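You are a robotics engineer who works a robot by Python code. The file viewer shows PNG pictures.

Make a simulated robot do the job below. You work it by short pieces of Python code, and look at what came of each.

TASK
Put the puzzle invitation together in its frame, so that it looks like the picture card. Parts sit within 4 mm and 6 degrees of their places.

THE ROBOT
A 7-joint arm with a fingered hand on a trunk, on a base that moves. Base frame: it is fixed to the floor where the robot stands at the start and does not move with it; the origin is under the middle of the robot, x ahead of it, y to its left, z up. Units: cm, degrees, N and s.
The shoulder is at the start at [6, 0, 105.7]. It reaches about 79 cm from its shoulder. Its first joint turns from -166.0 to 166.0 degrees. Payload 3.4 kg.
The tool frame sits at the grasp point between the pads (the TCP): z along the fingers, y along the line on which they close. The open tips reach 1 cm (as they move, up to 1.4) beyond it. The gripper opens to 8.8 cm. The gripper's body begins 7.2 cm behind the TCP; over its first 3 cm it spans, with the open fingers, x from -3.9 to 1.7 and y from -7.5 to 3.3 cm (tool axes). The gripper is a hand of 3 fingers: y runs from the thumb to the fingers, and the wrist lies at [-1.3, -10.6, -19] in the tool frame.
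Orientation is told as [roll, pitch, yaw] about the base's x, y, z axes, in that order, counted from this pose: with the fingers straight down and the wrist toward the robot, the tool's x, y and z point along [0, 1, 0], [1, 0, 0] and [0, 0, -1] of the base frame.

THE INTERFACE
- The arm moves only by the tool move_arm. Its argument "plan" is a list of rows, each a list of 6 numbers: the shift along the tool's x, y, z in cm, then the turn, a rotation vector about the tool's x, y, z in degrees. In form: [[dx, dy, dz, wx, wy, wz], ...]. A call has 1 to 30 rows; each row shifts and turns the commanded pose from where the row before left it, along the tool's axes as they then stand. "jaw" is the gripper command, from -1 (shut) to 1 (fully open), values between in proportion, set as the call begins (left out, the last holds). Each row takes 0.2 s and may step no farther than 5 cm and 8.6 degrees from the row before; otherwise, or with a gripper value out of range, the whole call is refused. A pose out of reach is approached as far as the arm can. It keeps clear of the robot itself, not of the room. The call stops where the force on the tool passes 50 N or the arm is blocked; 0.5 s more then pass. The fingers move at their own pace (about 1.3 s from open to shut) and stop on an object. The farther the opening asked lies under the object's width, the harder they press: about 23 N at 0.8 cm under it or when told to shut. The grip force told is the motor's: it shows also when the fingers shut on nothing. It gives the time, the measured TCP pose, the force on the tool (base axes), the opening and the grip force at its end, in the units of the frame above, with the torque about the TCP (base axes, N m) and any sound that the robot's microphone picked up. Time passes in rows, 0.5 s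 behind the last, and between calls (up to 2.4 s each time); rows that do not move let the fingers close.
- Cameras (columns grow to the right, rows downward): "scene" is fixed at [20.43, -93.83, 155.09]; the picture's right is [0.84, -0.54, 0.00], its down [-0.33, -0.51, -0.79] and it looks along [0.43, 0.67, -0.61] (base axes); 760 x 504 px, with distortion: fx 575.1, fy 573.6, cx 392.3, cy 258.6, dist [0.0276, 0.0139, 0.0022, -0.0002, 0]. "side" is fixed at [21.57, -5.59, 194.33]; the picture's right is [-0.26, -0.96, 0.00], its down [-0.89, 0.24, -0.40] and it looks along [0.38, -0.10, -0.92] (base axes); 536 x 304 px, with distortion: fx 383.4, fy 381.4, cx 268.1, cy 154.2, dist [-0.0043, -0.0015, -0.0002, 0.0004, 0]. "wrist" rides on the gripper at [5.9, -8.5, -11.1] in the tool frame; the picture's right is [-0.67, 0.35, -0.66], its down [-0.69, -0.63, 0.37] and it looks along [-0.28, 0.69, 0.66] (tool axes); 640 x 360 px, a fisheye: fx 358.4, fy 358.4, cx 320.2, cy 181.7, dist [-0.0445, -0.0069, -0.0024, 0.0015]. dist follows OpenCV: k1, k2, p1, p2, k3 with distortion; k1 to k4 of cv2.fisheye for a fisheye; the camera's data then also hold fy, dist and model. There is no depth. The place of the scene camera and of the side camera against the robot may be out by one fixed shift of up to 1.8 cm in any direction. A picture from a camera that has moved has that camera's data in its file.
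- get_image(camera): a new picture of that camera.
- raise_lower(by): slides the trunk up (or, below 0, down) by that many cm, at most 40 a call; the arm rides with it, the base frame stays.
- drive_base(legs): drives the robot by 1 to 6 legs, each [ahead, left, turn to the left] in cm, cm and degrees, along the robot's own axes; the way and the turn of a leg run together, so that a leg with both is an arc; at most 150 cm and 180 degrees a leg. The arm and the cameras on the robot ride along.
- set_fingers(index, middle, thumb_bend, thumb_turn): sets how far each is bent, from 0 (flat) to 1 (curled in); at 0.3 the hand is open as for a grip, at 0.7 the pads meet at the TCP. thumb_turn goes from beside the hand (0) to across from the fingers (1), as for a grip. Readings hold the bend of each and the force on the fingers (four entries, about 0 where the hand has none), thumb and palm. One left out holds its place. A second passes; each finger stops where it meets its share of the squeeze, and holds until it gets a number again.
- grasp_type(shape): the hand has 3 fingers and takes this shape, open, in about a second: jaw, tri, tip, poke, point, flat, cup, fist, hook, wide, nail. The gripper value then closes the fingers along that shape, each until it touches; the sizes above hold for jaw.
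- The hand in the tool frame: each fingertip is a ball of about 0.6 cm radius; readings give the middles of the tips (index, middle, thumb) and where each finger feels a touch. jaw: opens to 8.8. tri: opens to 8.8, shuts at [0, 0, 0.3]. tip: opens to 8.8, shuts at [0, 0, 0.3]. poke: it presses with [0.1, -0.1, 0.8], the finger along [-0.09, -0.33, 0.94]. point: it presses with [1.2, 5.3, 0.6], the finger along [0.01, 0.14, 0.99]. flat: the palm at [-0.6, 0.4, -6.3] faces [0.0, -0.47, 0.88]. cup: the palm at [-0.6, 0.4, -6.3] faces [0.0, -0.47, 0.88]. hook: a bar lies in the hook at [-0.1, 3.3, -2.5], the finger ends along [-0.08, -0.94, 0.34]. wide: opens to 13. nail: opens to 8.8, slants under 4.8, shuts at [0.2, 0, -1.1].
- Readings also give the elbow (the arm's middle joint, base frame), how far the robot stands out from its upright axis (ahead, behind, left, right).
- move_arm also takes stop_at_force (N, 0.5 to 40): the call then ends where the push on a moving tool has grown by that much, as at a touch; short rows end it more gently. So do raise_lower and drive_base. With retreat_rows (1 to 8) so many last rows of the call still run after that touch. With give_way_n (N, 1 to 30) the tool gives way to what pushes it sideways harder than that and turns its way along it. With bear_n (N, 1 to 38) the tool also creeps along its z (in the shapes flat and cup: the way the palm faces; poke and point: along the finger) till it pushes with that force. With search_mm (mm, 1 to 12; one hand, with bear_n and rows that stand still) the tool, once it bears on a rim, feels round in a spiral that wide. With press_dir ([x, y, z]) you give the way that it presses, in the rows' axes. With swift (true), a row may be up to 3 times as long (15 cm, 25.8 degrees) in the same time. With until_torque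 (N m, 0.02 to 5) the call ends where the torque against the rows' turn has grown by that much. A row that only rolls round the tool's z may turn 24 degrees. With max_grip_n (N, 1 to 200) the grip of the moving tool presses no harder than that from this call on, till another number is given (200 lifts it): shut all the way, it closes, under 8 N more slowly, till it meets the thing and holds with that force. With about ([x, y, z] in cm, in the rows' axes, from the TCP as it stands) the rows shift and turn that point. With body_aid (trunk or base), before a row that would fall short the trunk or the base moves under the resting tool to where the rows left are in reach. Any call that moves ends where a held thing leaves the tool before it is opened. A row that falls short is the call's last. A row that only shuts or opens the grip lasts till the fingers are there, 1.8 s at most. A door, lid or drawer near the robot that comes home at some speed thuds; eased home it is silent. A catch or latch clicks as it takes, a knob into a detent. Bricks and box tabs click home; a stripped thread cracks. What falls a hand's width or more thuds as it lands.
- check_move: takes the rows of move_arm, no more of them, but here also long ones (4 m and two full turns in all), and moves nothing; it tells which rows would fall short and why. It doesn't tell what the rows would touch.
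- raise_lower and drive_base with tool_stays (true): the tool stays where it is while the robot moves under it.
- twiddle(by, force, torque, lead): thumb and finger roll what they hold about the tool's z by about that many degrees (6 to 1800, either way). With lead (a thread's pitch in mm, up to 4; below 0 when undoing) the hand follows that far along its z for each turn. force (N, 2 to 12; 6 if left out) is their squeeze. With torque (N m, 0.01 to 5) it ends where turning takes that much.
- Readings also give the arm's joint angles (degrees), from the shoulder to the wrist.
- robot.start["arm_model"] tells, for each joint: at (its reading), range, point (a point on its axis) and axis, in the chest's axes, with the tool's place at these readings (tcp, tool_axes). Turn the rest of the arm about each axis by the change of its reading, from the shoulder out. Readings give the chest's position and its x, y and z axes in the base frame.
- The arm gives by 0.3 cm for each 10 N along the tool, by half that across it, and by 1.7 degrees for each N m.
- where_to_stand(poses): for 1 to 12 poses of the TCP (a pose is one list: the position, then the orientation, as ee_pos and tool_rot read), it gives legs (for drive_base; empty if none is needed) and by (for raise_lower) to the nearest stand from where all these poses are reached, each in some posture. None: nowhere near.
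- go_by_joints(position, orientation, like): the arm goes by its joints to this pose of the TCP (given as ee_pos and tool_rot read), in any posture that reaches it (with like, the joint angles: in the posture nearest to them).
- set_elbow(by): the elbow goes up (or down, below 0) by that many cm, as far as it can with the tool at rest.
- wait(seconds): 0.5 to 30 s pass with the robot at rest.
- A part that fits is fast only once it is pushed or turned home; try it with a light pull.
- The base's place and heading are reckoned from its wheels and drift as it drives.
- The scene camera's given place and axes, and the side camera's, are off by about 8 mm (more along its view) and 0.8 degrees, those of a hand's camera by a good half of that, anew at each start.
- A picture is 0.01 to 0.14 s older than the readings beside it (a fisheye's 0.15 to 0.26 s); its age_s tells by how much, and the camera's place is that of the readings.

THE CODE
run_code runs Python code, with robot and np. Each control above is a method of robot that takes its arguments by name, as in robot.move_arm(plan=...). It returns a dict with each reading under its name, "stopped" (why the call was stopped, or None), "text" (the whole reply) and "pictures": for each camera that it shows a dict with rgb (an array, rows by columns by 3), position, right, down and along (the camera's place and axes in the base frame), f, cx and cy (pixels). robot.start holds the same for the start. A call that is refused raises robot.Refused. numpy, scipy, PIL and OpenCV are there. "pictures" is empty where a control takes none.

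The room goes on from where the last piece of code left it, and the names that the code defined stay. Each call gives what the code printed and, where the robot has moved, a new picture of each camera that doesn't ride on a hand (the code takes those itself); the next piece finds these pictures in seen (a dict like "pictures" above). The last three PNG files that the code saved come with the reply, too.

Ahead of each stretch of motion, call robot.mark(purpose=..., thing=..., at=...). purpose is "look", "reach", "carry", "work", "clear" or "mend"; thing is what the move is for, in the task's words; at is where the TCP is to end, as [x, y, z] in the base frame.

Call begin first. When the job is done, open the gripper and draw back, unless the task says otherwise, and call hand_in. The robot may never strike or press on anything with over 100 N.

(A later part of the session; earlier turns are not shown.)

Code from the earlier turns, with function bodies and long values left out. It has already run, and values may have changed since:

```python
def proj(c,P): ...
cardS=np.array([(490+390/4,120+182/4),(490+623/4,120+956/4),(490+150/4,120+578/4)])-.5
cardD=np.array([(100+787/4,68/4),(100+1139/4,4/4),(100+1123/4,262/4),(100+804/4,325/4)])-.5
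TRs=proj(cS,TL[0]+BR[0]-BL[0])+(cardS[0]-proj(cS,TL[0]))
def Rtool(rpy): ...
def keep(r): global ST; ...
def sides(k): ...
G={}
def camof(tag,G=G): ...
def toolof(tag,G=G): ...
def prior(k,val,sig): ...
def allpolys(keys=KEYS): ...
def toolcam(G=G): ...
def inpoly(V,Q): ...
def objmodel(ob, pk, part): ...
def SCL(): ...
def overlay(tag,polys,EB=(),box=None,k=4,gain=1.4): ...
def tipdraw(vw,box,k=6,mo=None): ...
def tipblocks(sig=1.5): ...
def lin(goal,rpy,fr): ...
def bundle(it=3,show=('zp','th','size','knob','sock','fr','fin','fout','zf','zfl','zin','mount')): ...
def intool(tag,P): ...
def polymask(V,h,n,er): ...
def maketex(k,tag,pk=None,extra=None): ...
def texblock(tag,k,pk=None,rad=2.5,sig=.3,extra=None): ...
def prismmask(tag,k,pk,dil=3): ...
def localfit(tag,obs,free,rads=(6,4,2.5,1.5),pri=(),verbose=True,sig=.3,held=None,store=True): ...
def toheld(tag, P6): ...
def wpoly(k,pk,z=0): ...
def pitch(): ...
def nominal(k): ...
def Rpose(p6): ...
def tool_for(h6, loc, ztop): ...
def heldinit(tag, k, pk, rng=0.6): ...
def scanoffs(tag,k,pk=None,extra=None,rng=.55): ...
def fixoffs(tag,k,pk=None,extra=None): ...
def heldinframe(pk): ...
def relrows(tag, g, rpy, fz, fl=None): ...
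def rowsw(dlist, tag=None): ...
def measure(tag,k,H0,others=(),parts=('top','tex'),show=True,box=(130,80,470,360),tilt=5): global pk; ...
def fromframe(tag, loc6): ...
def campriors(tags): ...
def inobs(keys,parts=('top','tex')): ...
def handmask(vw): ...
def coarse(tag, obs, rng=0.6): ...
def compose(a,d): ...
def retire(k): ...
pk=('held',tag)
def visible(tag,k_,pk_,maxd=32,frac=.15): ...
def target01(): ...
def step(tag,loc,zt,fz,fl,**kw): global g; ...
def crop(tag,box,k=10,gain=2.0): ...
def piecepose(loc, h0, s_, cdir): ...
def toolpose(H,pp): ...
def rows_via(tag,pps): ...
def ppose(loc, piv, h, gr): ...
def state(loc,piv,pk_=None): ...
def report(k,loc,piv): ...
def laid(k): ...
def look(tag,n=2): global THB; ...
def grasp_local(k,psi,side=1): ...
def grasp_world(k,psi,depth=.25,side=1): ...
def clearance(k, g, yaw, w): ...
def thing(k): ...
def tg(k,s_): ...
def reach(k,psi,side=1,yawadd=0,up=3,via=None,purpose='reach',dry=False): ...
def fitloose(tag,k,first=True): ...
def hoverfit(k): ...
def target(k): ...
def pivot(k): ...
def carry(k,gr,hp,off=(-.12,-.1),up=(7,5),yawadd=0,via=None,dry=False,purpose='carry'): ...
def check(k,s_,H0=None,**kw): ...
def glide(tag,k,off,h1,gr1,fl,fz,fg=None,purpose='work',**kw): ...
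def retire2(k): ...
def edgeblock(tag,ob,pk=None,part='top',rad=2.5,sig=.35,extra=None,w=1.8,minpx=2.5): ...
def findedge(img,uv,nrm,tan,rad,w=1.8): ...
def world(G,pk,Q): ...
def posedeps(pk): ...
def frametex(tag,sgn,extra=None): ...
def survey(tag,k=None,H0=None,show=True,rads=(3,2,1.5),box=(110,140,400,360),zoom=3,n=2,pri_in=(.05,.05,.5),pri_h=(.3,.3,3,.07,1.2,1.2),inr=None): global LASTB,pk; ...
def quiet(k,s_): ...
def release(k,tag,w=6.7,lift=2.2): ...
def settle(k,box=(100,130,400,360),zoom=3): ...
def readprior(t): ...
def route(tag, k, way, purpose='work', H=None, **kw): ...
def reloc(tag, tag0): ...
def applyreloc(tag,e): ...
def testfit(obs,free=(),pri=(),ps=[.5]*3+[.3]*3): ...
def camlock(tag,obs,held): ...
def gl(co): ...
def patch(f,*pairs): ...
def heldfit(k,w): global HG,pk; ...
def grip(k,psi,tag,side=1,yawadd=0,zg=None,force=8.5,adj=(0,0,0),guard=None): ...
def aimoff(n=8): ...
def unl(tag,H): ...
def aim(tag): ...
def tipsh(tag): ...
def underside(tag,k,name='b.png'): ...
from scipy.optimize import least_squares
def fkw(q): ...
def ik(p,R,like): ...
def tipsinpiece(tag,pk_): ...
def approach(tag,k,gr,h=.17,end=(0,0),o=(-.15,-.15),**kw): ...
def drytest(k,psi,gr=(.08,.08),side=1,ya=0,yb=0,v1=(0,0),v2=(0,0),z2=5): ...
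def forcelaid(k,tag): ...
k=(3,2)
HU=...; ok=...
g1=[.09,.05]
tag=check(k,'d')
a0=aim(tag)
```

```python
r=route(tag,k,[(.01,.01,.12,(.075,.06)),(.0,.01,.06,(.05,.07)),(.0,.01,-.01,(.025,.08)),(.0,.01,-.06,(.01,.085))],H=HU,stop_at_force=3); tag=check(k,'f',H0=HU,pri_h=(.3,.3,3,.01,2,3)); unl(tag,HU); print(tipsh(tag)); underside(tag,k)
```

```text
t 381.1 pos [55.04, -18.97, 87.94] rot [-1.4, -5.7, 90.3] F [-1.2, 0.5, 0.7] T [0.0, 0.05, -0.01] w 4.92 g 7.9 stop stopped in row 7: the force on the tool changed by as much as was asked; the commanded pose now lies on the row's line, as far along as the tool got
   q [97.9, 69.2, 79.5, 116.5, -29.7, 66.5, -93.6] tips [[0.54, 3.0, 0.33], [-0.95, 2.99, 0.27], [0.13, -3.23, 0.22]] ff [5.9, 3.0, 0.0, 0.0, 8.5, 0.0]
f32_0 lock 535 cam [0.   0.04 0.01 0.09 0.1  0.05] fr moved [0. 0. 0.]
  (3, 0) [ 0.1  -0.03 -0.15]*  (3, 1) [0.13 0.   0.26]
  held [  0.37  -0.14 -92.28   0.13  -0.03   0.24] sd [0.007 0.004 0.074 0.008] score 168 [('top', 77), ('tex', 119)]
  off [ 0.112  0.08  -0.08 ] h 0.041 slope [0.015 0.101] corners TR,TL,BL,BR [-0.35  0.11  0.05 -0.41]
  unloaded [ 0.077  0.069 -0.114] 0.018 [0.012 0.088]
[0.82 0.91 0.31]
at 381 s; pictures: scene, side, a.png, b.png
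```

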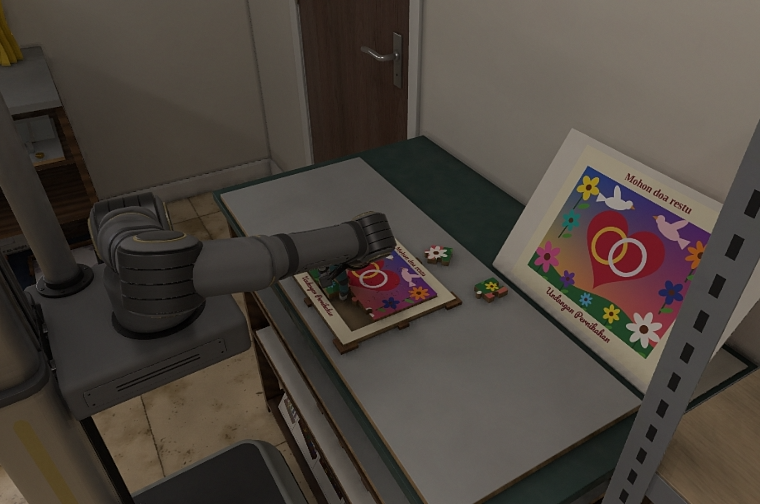

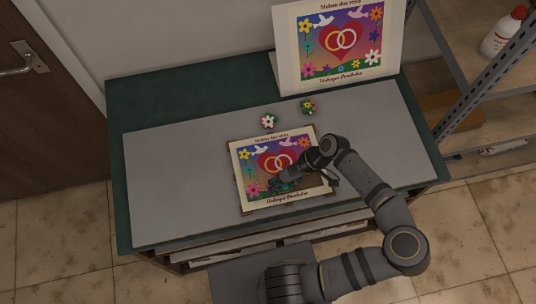

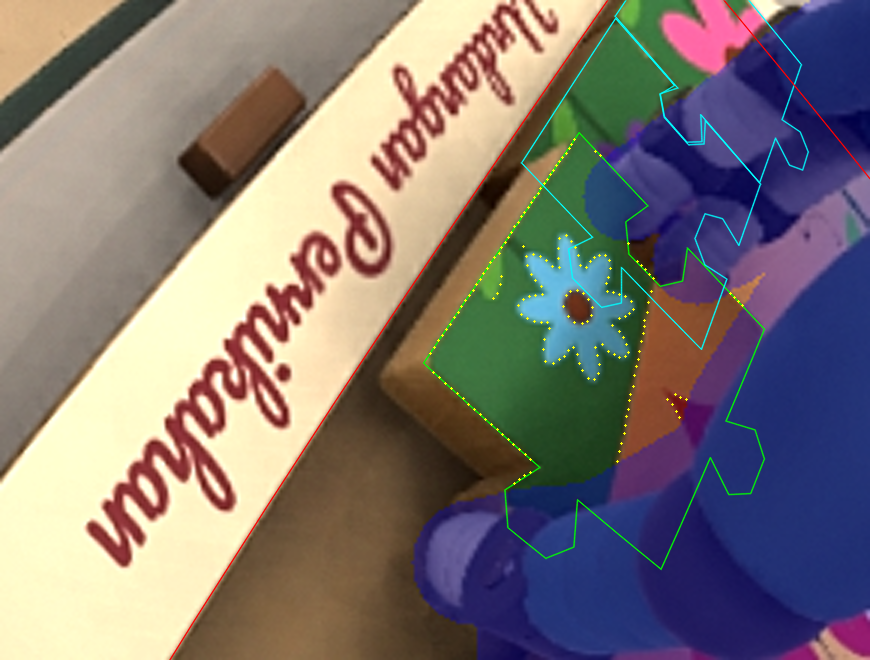

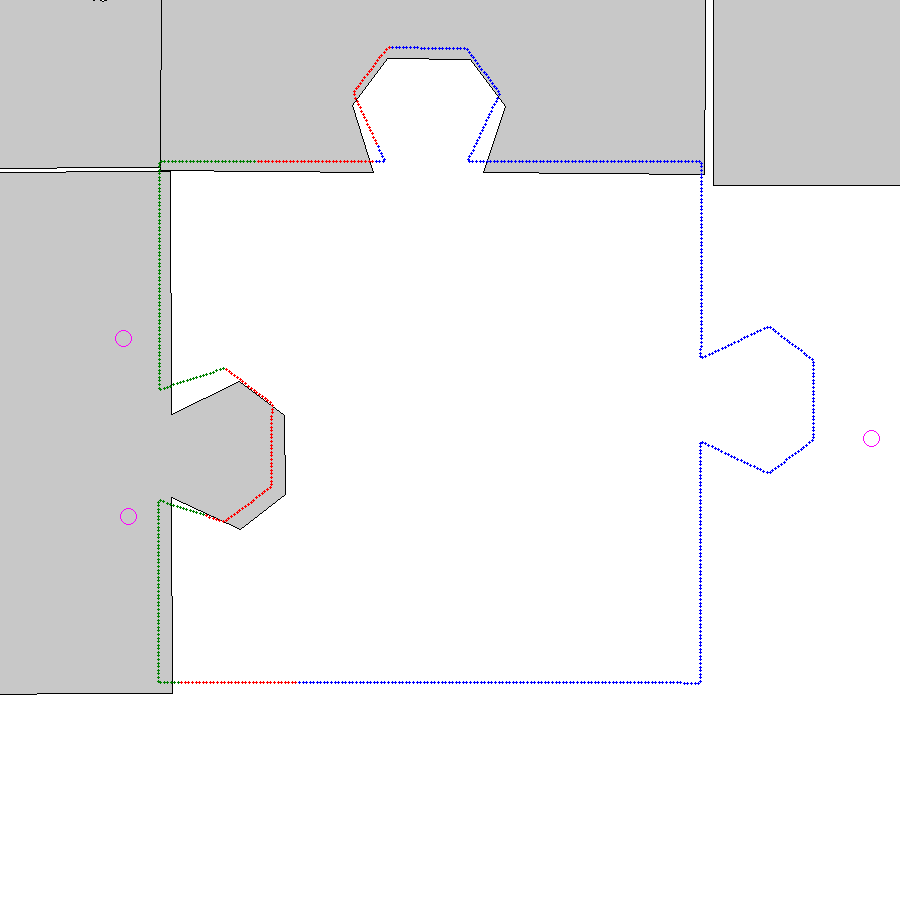

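```python
r=route(tag,k,[(.05,.02,.05,(.012,.088)),(.03,-.04,.04,(.012,.088)),(.03,-.05,-.03,(.012,.088)),(.03,-.05,-.08,(.012,.088))],H=HU,stop_at_force=3.5); tag=check(k,'f',H0=HU,pri_h=(.3,.3,3,.01,2,3)); unl(tag,HU); print(tipsh(tag)); underside(tag,k)
```

```text
t 382.6 pos [54.91, -19.03, 87.94] rot [-1.4, -5.7, 90.3] F [0.0, -0.1, -0.1] T [0.02, -0.03, 0.02] w 4.92 g 8.3 stop None
   q [98.1, 69.2, 79.5, 116.6, -29.8, 66.4, -93.7] tips [[0.54, 3.0, 0.33], [-0.95, 2.99, 0.27], [-0.04, -3.36, 0.25]] ff [5.7, 2.9, 0.1, 0.1, 8.6, 0.0]
f32_1 lock 549 cam [ 0.09  0.05 -0.01  0.02  0.06  0.02] fr moved [0. 0. 0.]
  (3, 0) [ 0.09 -0.02 -0.18]  (3, 1) [0.13 0.02 0.24]
  held [  0.35  -0.16 -92.     0.14  -0.1    0.  ] sd [0.007 0.004 0.074 0.008] score 168 [('top', 78), ('tex', 119)]
  off [ 0.087 -0.023  0.158] h -0.006 slope [0.02  0.099] corners TR,TL,BL,BR [-0.37  0.07 -0.01 -0.46]
  unloaded [ 0.035 -0.01  -0.133] -0.031 [0.012 0.086]
[0.77 0.86 0.23]
at 383 s; pictures: scene, side, a.png, b.png
```

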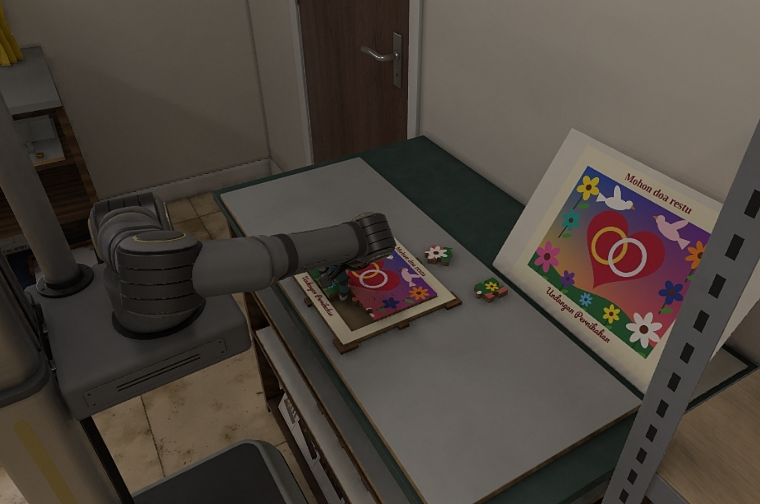

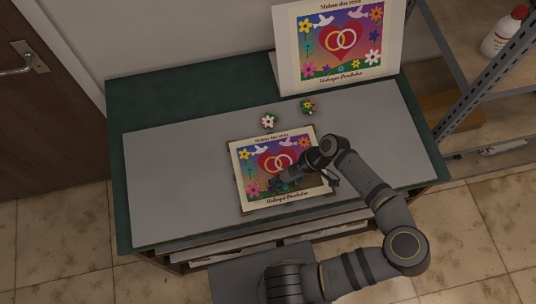

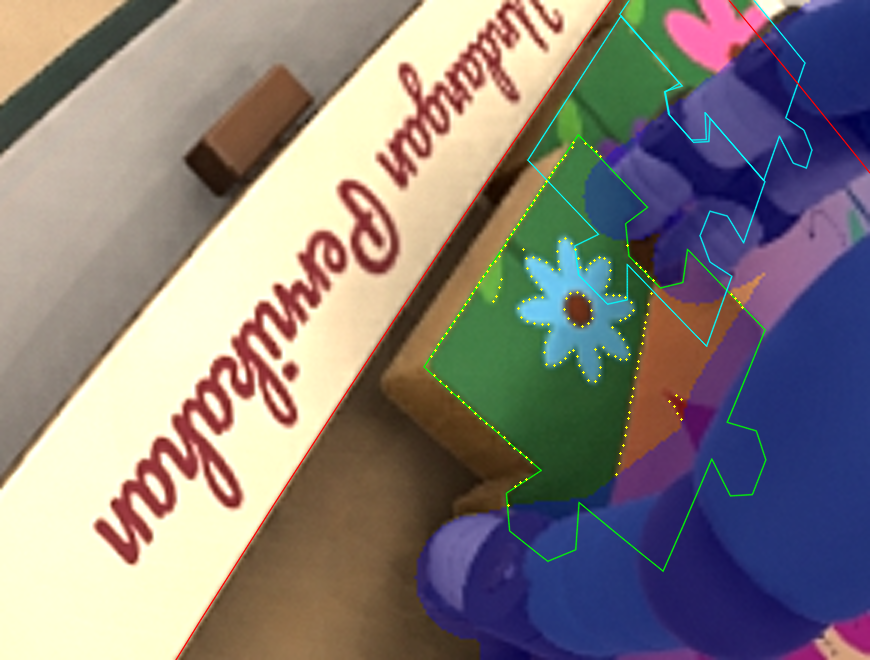

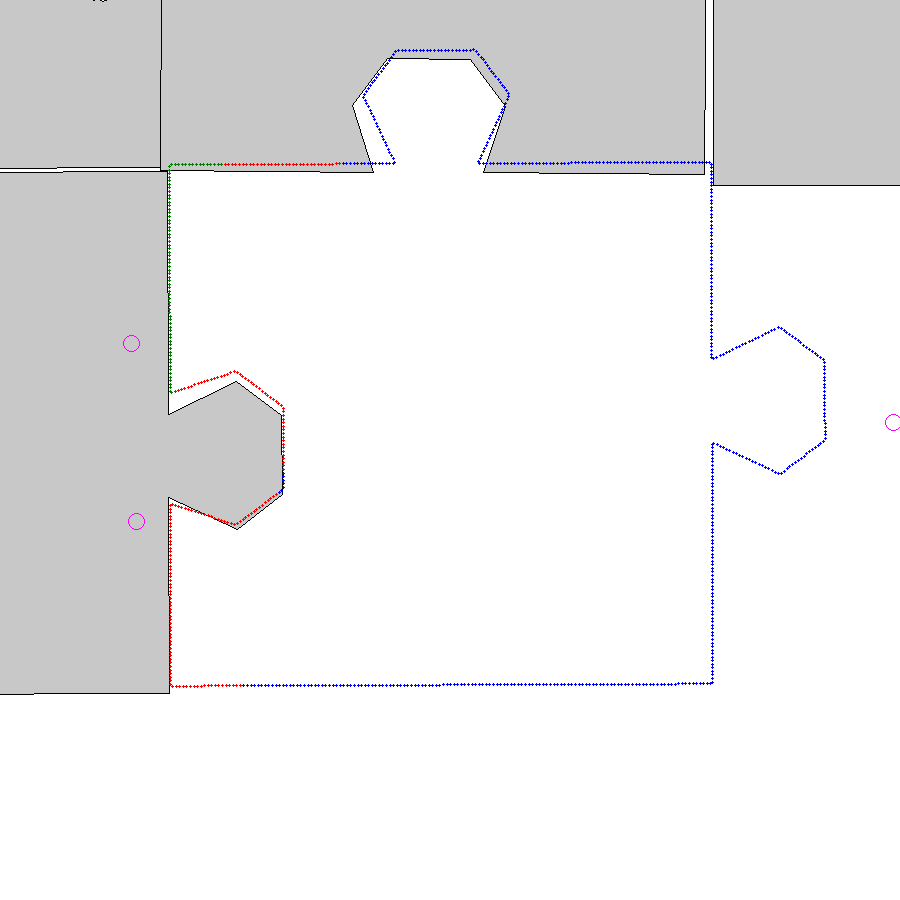

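```python
r=route(tag,k,[(.04,-.03,-.03,(.02,.097)),(.035,-.03,-.09,(.02,.095)),(.035,-.03,-.15,(.02,.095))],stop_at_force=3.5); tag=check(k,'f',H0=HU,pri_h=(.3,.3,3,.01,2,3)); unl(tag,HU); print(tipsh(tag)); underside(tag,k)
```

```text
t 384.0 pos [55.01, -18.82, 87.96] rot [-1.4, -5.8, 90.3] F [-1.9, 0.5, 2.5] T [0.13, 0.0, 0.04] w 5.06 g 8.3 stop None
   q [97.9, 69.4, 79.3, 116.4, -29.8, 66.4, -93.9] tips [[0.54, 3.0, 0.33], [-0.95, 2.99, 0.27], [-0.03, -3.26, 0.25]] ff [6.0, 4.6, 0.0, 0.0, 8.0, 0.1]
f32_2 lock 547 cam [ 0.07 -0.09 -0.05  0.08  0.06  0.11] fr moved [0. 0. 0.]
  (3, 0) [ 0.1  -0.03 -0.12]  (3, 1) [0.14 0.03 0.71]
  held [  0.3   -0.14 -92.09   0.13   0.33   0.46] sd [0.007 0.004 0.077 0.008] score 157 [('top', 74), ('tex', 119)]
  off [ 0.069 -0.048  0.058] h -0.118 slope [0.012 0.109] corners TR,TL,BL,BR [-0.54 -0.05 -0.1  -0.59]
  unloaded [ 0.034  0.006 -0.188] -0.141 [0.013 0.089]
[0.66 0.75 0.11]
at 384 s; pictures: scene, side, a.png, b.png
```

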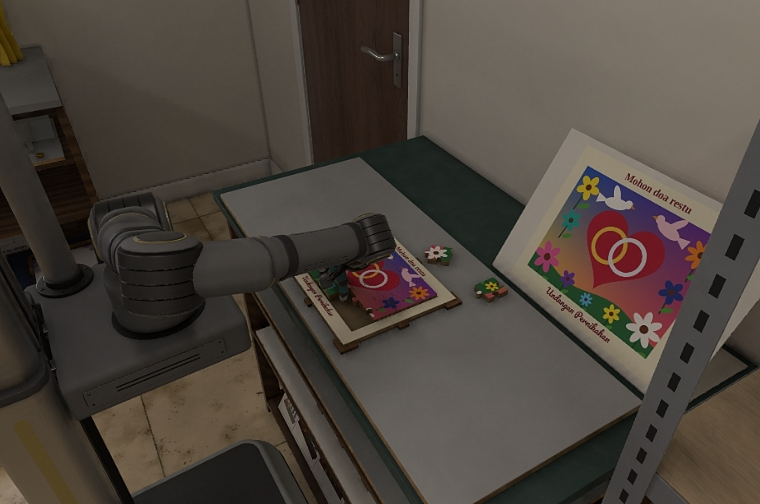

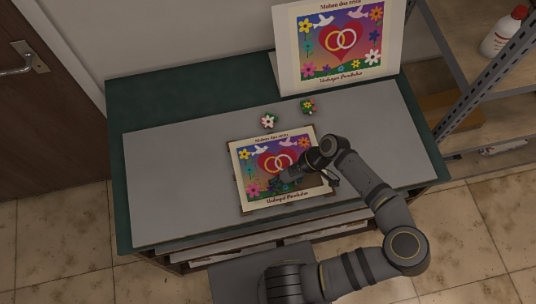

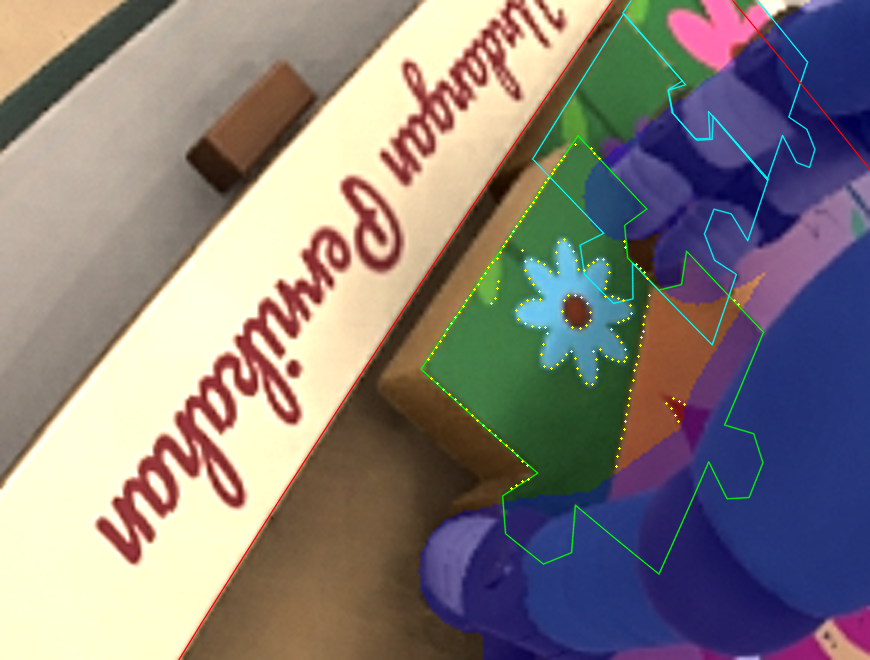

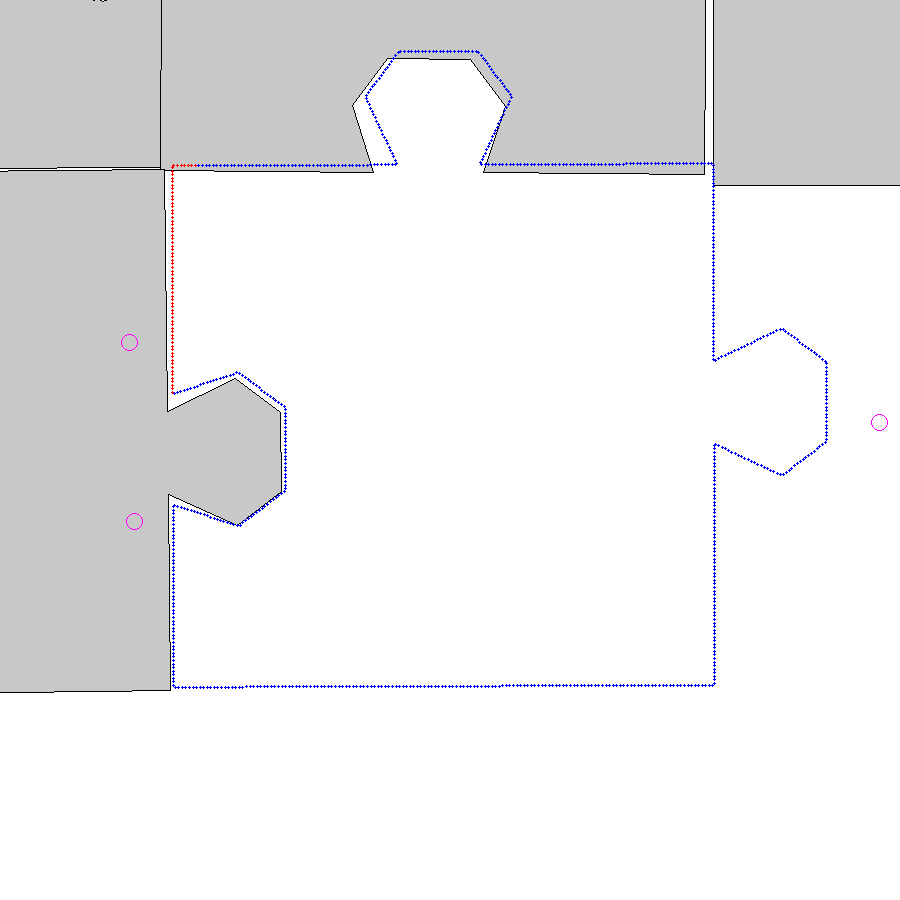

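```python
tag=release(k,tag,w=6.5)
print(sides((3,3)))
for v1,v2 in[((0,0),(0,0))]: drytest((3,3),90,v1=v1,v2=v2); drytest((3,3),0,v1=(6,0),v2=v2)
print(G[3,3],grasp_world((3,3),90),grasp_world((3,3),0))
```

```text
t 386.8 pos [55.05, -18.98, 89.95] rot [0.0, 0.3, 90.2] F [0.5, 0.0, 0.2] T [0.01, 0.03, -0.02] w 6.59 g 0.0 stop None
   q [97.7, 63.1, 83.0, 118.2, -29.7, 66.7, -89.2] tips [[0.56, 3.74, 0.36], [-0.91, 3.77, 0.33], [-0.04, -3.88, 0.32]] ff [0.0, 0.0, 0.0, 0.1, 0.1, 0.0]
r32_0 lock 520 cam [-0.06  0.03 -0.    0.06  0.14  0.06] fr moved [0. 0. 0.]
  (2, 1) [0.13 0.03 0.2 ]  (3, 0) [ 0.11  0.02 -0.2 ]*  (3, 1) [0.14 0.07 0.11]*
  held [  0.41  -0.16 -93.08  -2.81  -0.4   -0.03] sd [0.011 0.007 0.077 0.018] score 173 [('top', 101), ('tex', 130)]
  top corners over laid level [ 0.   -0.05 -0.04  0.01] off nominal [ 0.15  0.02 -0.89]
  LAID
r32_0 lock 759 cam [-0.06  0.03  0.01  0.04  0.11  0.06] fr moved [0. 0. 0.]
  (2, 1) [0.13 0.03 0.2 ]  (3, 0) [ 0.11  0.02 -0.21]  (3, 1) [0.14 0.08 0.08]  (3, 2) [ 0.14  0.02 -0.76]
[('T', (1, 0), (0, 1), -1, ('h', 2, 3)), ('L', (0, 1), (-1, 0), -1, ('v', 3, 2)), ('B', (-1, 0), (0, -1), 0, ('h', 3, 3)), ('R', (0, -1), (1, 0), 1, ('v', 3, 3))]
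(3, 3) 90 (0, 0) (0, 0) yaws 90 -1 87 room [9.62 9.68 1.44] every row is in reach
(3, 3) 0 (6, 0) (0, 0) yaws 90 -90 -2 room [7.21 6.   5.56] would fall short: row 28, 29 (row 28: joint 4 at its end (1 is at the shoulder); short by 0.9 cm and 2.0 degrees; the last pose is in reach with the trunk moved by -10.0 cm; with body_aid the robot lo
[ 79.75729757 -33.7613139  -90.22874296] (array([ 79.48276574, -33.64349876,  86.62210106]), np.float64(-1.0809551090717378), np.float64(5.487631115513343)) (array([ 79.55111464, -33.96049234,  86.62210106]), np.float64(-90.22874295746756), np.float64(4.3462687043805825))
at 387 s; pictures: scene, side, a.png
```

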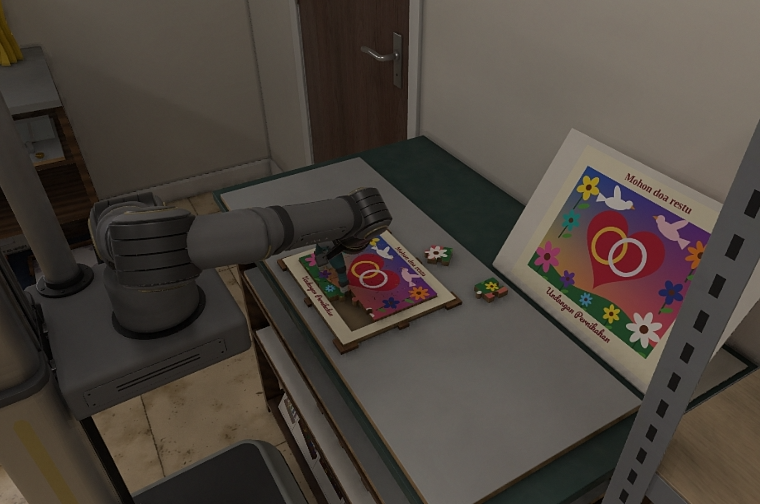

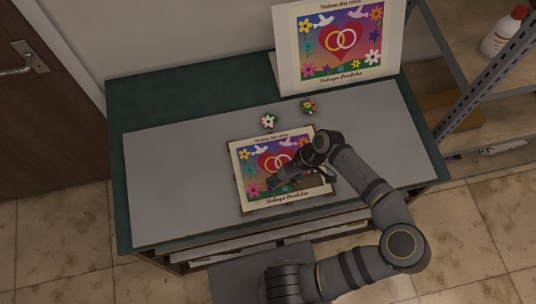

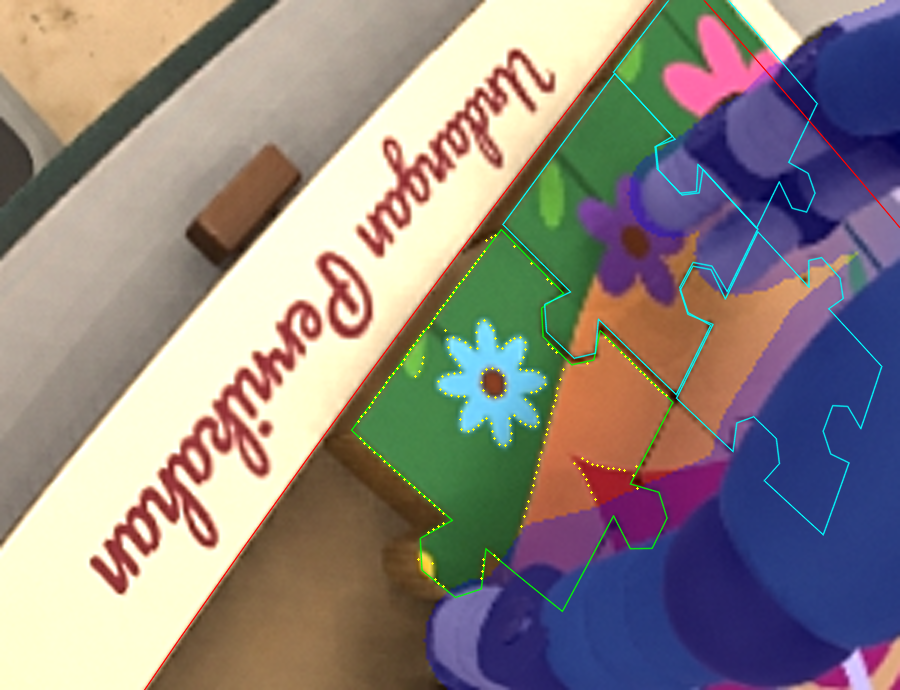

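```python
print(cardS,cardD,TRs)
cs_,cd_=camof('scene'),camof('side')
S4=[cardS[0],TRs,cardS[1],cardS[2]]; P4=[]
for a_,b_ in zip(S4,cardD):
    s_=least_squares(lambda x:np.r_[proj(cs_,x[None])[0]-a_,proj(cd_,x[None])[0]-b_],np.array([90,-45,95.])); P4.append(s_.x); print(np.round(s_.x,1),np.round(s_.fun,1))
P4=np.array(P4); c_=P4.mean(0); n_=np.linalg.svd(P4-c_)[2][2]; n_*=-np.sign(n_[0]); print('normal',n_)
g_,yaw_,w_=grasp_world((3,3),90); R_=Rtool([0,0,yaw_])
for t_ in[(0.5,4.7,.8),(0.5,5.4,-2),(0.5,5.8,-5),(0,5,-8),(0,3.3,-10)]:
    p_=g_+R_@t_; print(np.round(p_,1),'room',round(float((p_-c_)@n_),2))
```

```text
[[587.   165.  ]
 [645.25 358.5 ]
 [527.   264.  ]] [[296.25  16.5 ]
 [384.25   0.5 ]
 [380.25  65.  ]
 [300.5   80.75]] [730.70762965 243.70927353]
[ 98.7 -34.2 106.7] [ 0.2 -0.1 -0.   0.4]
[ 97.8 -61.7 106.7] [-0.  0.  0. -0.]
[ 87.3 -61.3  88.5] [-0.   0.   0.  -0.1]
[ 88.4 -33.8  88.4] [-0.1  0.1  0.  -0.2]
normal [-0.86734099  0.03320769  0.49660533]
[ 84.2 -33.2  85.8] room 2.32
[ 84.9 -33.2  88.6] room 3.1
[ 85.3 -33.3  91.6] room 4.24
[ 84.5 -33.7  94.6] room 6.42
[ 82.8 -33.7  96.6] room 8.89
at 387 s; pictures: none, as the robot has not moved
```

```python
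k=(3,3)
ok=reach(k,90,up=3); print(ST['elbow'])
if ok: tag=hoverfit(k)
```

```text
to [ 79.48 -33.64  89.22] -1.1 rows 16 room [9.62 9.68 1.44]
t 390.1 pos [79.49, -33.7, 89.12] rot [0.4, 0.1, -1.0] F [-0.3, 0.1, 0.4] T [-0.03, 0.02, 0.04] w 7.04 g 0.0 stop None
   q [56.5, 53.6, 42.7, 77.0, -26.3, 27.5, -16.4] tips [[0.56, 4.04, 0.35], [-0.89, 4.06, 0.4], [-0.03, -4.04, 0.26]] ff [0.0, 0.0, 0.1, 0.0, 0.0, 0.1]
[40.74, -28.14, 119.43]
coarse [3.8  0.05 0.05]
offsets {('h', 2, 3): (-0.43, -0.41, 3.15), ('v', 3, 2): (0.18, 0.17, 2.1)}
rms 0.5275115576544441 n 370 it 1
cam [ 0.07  0.07 -0.07  0.05  0.04  0.07] piece [ 79.8  -33.79 -89.98] with [(3, 3), (3, 4)]
tex 140
at 390 s; pictures: scene, side, a.png
```

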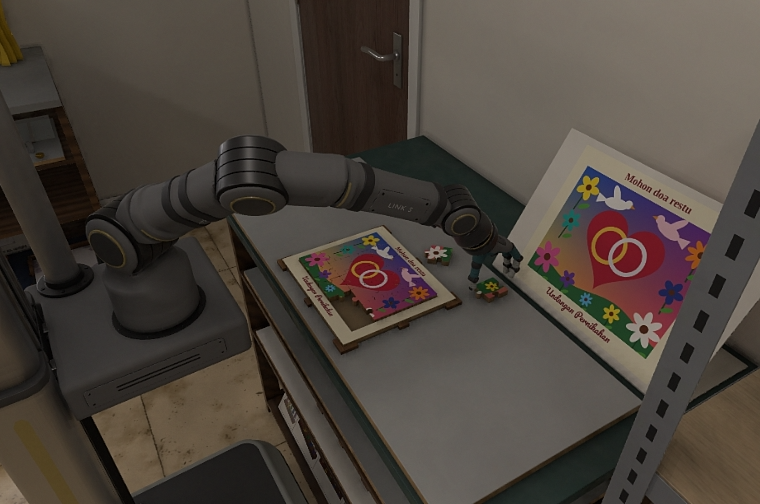

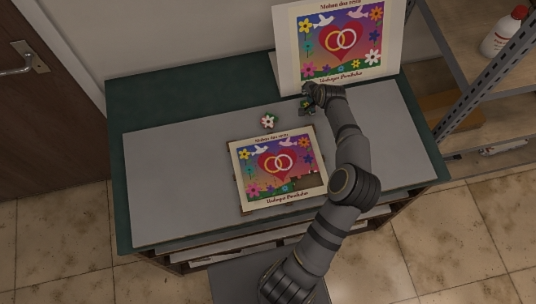

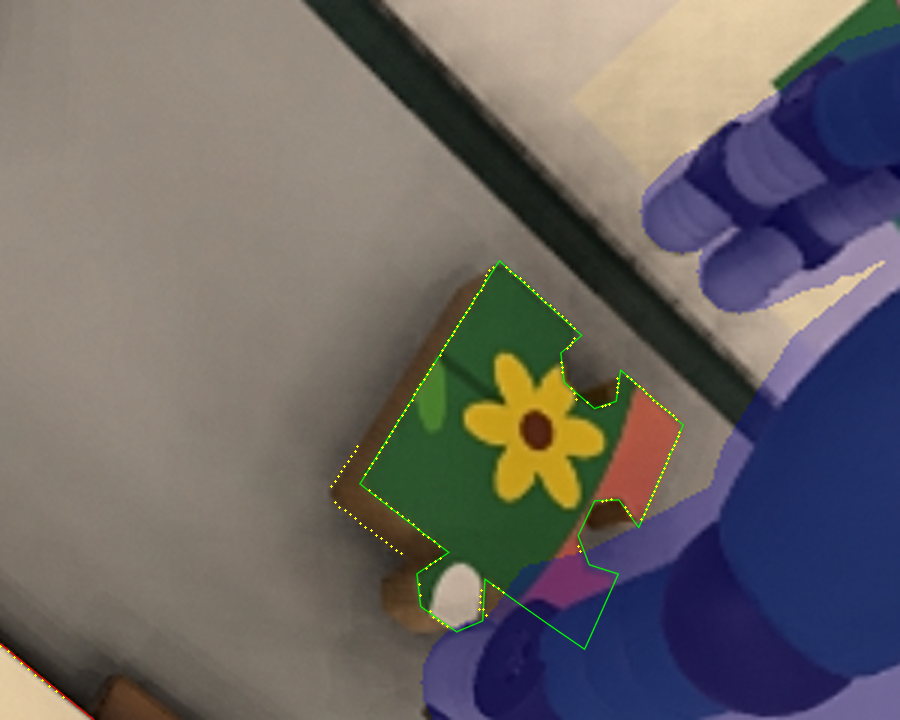

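```python
ok=grip(k,90,tag,zg=86.66,guard=6); print(ok,tipsinpiece(pk[1],pk))
g1=[.035,.07]
G['in',(2,3)]=nominal((2,3))+[.11,.1,0]; G['in',(2,2)]=nominal((2,2))+[.14,.07,0]
if ok and HG[3]>-.07: 
    ok=carry(k,g1,.95,off=(-.15,-.2),up=(7,5))
    if ok: tag=check(k,'c',H0=HG,box=(0,0,640,360),zoom=2); HU=G[pk].copy(); a0=aim(tag); print(target(k)-nominal(k),tipsh(tag))
```

```text
t 391.9 pos [79.51, -33.58, 86.74] rot [-0.4, -0.1, -1.0] F [0.2, -1.1, -0.6] T [-0.01, 0.04, -0.02] w 7.04 g 0.1 stop None
   q [55.6, 55.1, 40.6, 78.3, -27.3, 23.9, -16.0] tips [[0.56, 4.04, 0.35], [-0.89, 4.06, 0.4], [-0.03, -4.04, 0.26]] ff [0.1, 0.1, 0.1, 0.0, 0.0, 0.1]
to go [-0.062  0.056  0.08 ]
t 393.9 pos [79.44, -33.68, 86.63] rot [-0.3, -0.1, -1.0] F [-0.2, -0.7, 0.1] T [-0.01, -0.02, -0.02] w 4.96 g 8.8 stop None
   q [55.5, 55.4, 40.6, 77.9, -27.3, 24.0, -16.1] tips [[0.53, 2.98, 0.27], [-0.92, 3.03, 0.34], [-0.02, -3.4, 0.2]] ff [5.3, 2.6, 0.0, 0.1, 7.9, 0.0]
held [  0.28  -0.13 -88.86  -0.03  -0.23  -0.98] depth [0.24 0.31 0.17] score 237
True [[-0.61  2.72 -0.22]
 [ 0.84  2.74 -0.31]
 [-0.19 -3.67 -0.18]]
to [ 54.59 -23.66  89.12] [-0.9 -4.3 86.9] rows 17 7.9
t 397.4 pos [54.21, -23.74, 89.25] rot [-0.8, -4.4, 87.1] F [-0.4, -0.1, 1.0] T [0.01, -0.05, 0.01] w 4.93 g 8.8 stop None
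   q [102.3, 68.4, 80.5, 111.8, -29.4, 72.1, -95.6] tips [[0.53, 2.98, 0.27], [-0.92, 3.03, 0.34], [-0.02, -3.4, 0.2]] ff [5.0, 3.0, 0.0, 0.1, 8.0, 0.0]
c33_0 lock 668 cam [ 0.09  0.05 -0.02  0.1   0.    0.05] fr moved [0. 0. 0.]
  (2, 2) [0.14 0.07 0.  ]  (2, 3) [0.11 0.1  0.  ]  (3, 0) [ 0.1  -0.02 -0.23]  (3, 1) [ 0.14  0.05 -0.12]  (3, 2) [ 0.14  0.01 -0.56]
  held [  0.26  -0.14 -88.8   -0.04  -0.47   0.73] sd [0.007 0.005 0.057 0.01 ] score 222 [('top', 89), ('tex', 136), ('bot', 58)]
  off [-0.471 -0.267  0.421] h 1.013 slope [0.003 0.07 ] corners TR,TL,BL,BR [0.73 1.05 1.04 0.72]
  aim-actual [ 0.14 -0.2   0.03]
[ 0.11278063  0.05900668 -0.13891923] [2.04 2.   1.62]
at 397 s; pictures: scene, side, a.png
```

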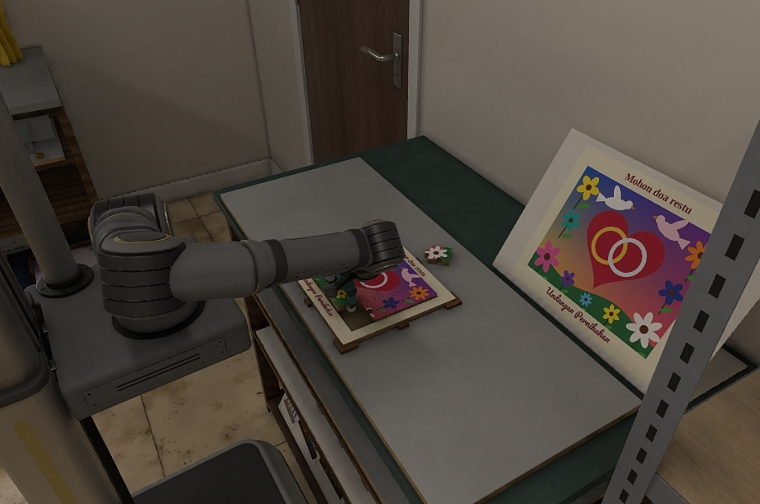

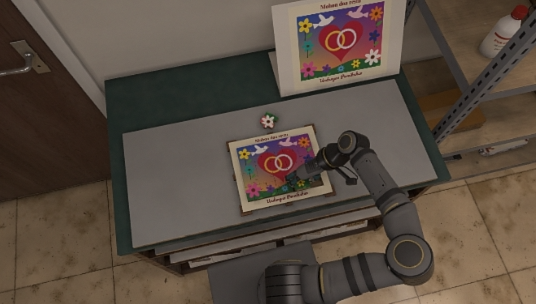

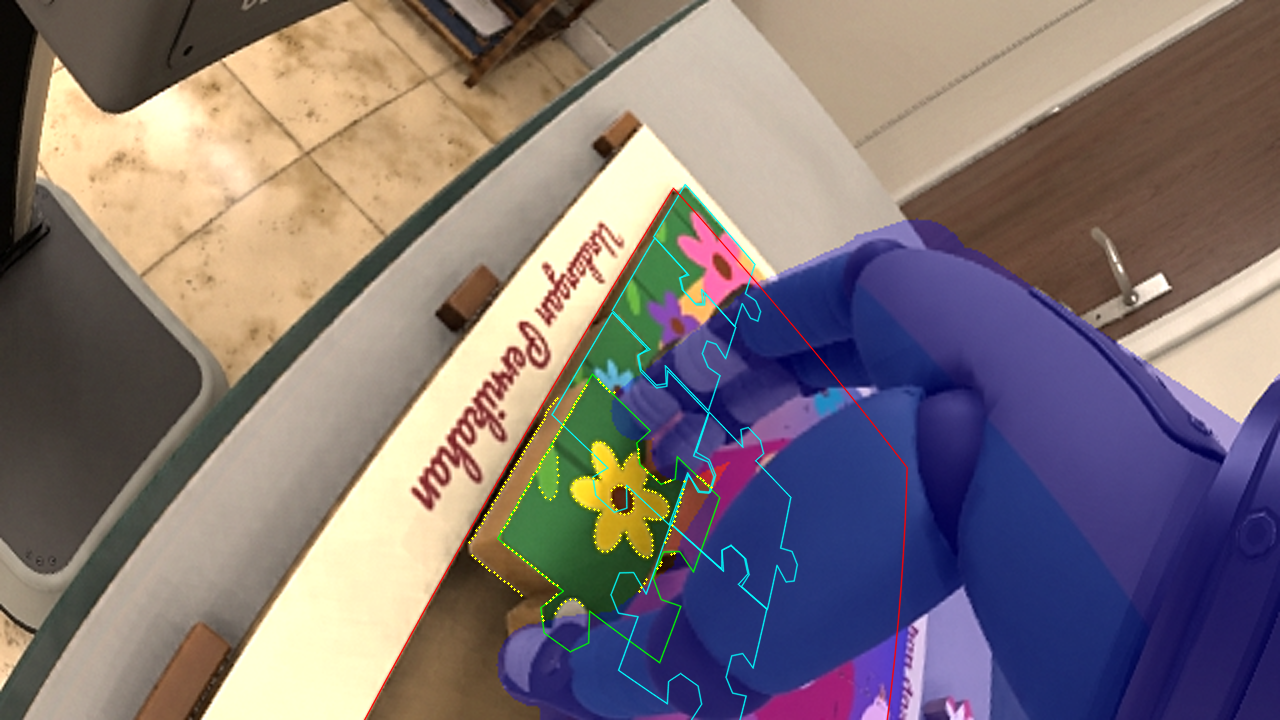

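```python
print(k,tag,HU,a0,g1)
r=approach(tag,k,g1,h=.27,end=(0,0),a0=np.array(a0)*.5)
tag=check(k,'d',H0=HU,pri_h=(.3,.3,3,.01,2,3)); a0=aim(tag); underside(tag,k)
```

```text
(3, 3) c33_0 [  0.26219225  -0.13627325 -88.80191597  -0.04180919  -0.47196055   0.72716119] [ 0.13551445 -0.19642102  0.03034353] [0.035, 0.07]
t 398.9 pos [54.87, -23.6, 88.72] rot [-2.6, -4.1, 86.6] F [-0.1, -0.2, -0.8] T [-0.02, 0.01, -0.05] w 5.07 g 8.2 stop None
   q [102.3, 69.0, 80.0, 112.8, -30.4, 69.3, -95.9] tips [[0.53, 2.98, 0.27], [-0.92, 3.03, 0.34], [0.03, -3.42, 0.22]] ff [5.3, 2.4, 0.0, 0.0, 7.4, 0.0]
d33_0 lock 792 cam [ 0.03  0.03 -0.16  0.12  0.06  0.  ] fr moved [0. 0. 0.]
  (2, 0) [ 0.11 -0.03  0.33]  (2, 3) [0.11 0.1  0.  ]  (3, 0) [ 0.11 -0.01 -0.26]  (3, 1) [ 0.14  0.05 -0.12]  (3, 2) [ 0.14  0.01 -0.3 ]
  held [  0.25  -0.09 -89.88  -0.05  -0.17   0.84] sd [0.006 0.004 0.056 0.008] score 191 [('top', 86), ('tex', 137), ('bot', 14)]
  off [ 0.091 -0.063 -1.389] h 0.309 slope [0.03 0.07] corners TR,TL,BL,BR [ 0.07  0.38  0.25 -0.06]
  aim-actual [-0.05 -0.07 -0.06]
at 399 s; pictures: scene, side, a.png, b.png
```

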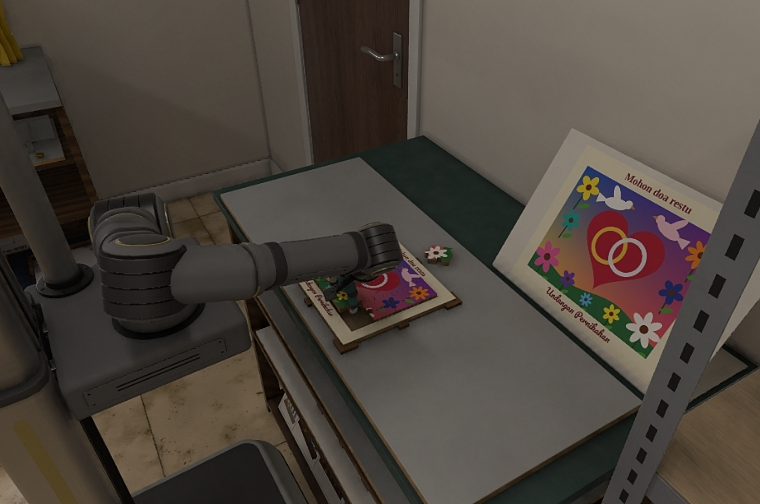

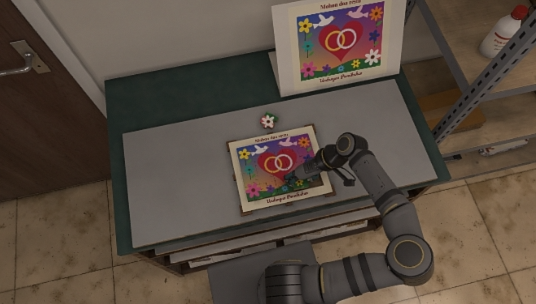

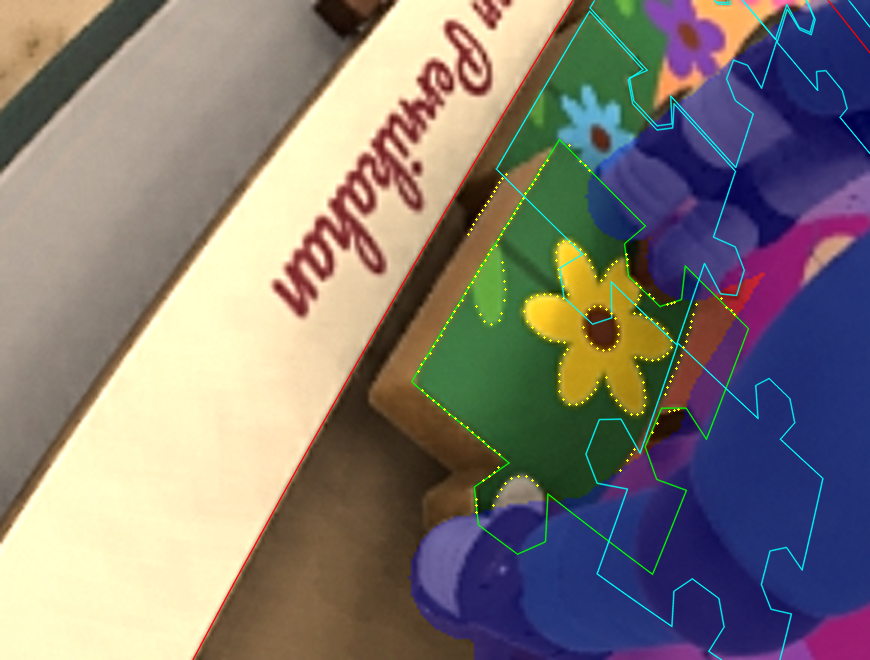

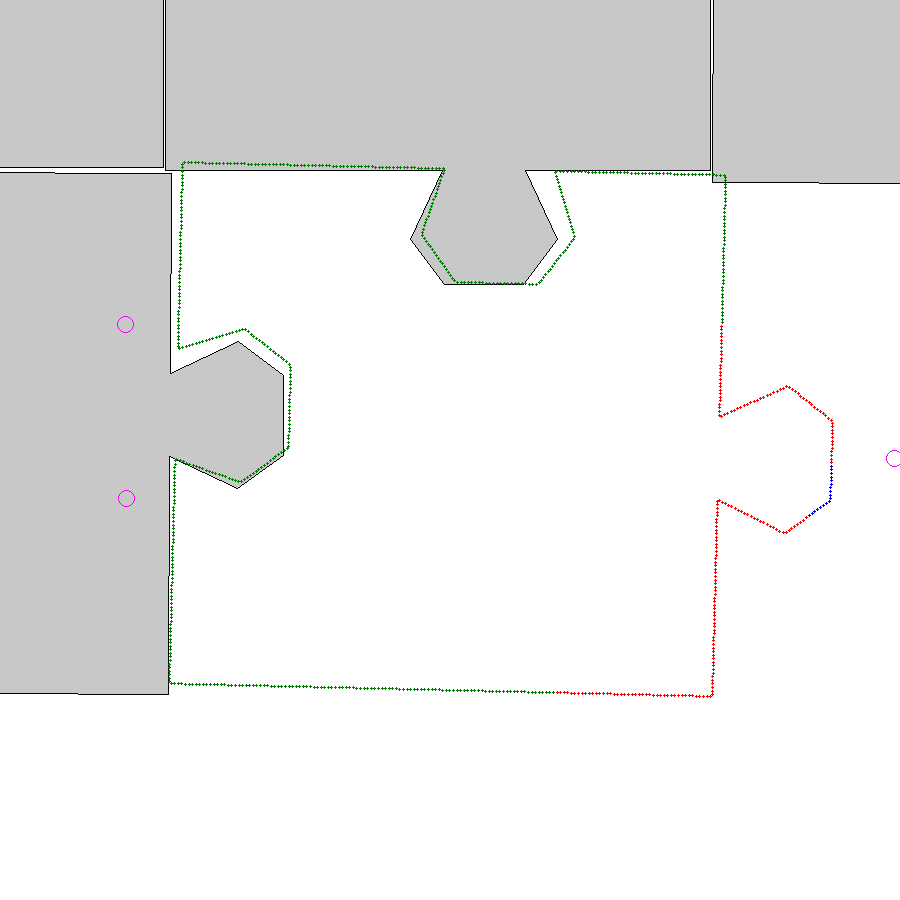

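```python
import inspect
print(tipsh(tag))
HU=G['held',tag].copy()
g2=[.025,.075]
r=route(tag,k,[(0.03,-0.02,.26,g2),(0,0,.17,g2)],a0=np.array(a0)*.5)
tag=check(k,'e',H0=HU,pri_h=(.3,.3,3,.01,2,3)); a0=aim(tag); underside(tag,k); print(tipsh(tag))
```

```text
[1.3  1.29 0.9 ]
t 400.0 pos [54.99, -23.51, 88.36] rot [-2.9, -4.6, 88.1] F [-1.1, 0.6, 0.5] T [-0.05, -0.01, 0.0] w 4.96 g 8.6 stop None
   q [101.6, 69.6, 79.7, 111.9, -30.5, 70.3, -97.2] tips [[0.53, 2.98, 0.27], [-0.92, 3.03, 0.34], [0.03, -3.42, 0.22]] ff [5.4, 2.6, 0.1, 0.1, 7.7, 0.0]
e33_0 lock 757 cam [-0.02  0.   -0.01  0.09  0.12  0.04] fr moved [0. 0. 0.]
  (2, 3) [0.11 0.1  0.  ]  (3, 0) [ 0.11 -0.01 -0.25]  (3, 1) [ 0.14  0.05 -0.02]  (3, 2) [ 0.15  0.01 -0.64]
  held [  0.28  -0.1  -89.84  -0.06  -0.36  -0.55] sd [0.006 0.004 0.056 0.008] score 182 [('top', 88), ('tex', 137)]
  off [ 0.131 -0.009  0.128] h 0.19 slope [0.057 0.074] corners TR,TL,BL,BR [-0.03  0.3   0.05 -0.28]
  aim-actual [-0.1  -0.   -0.03]
[1.17 1.17 0.73]
at 400 s; pictures: scene, side, a.png, b.png
```

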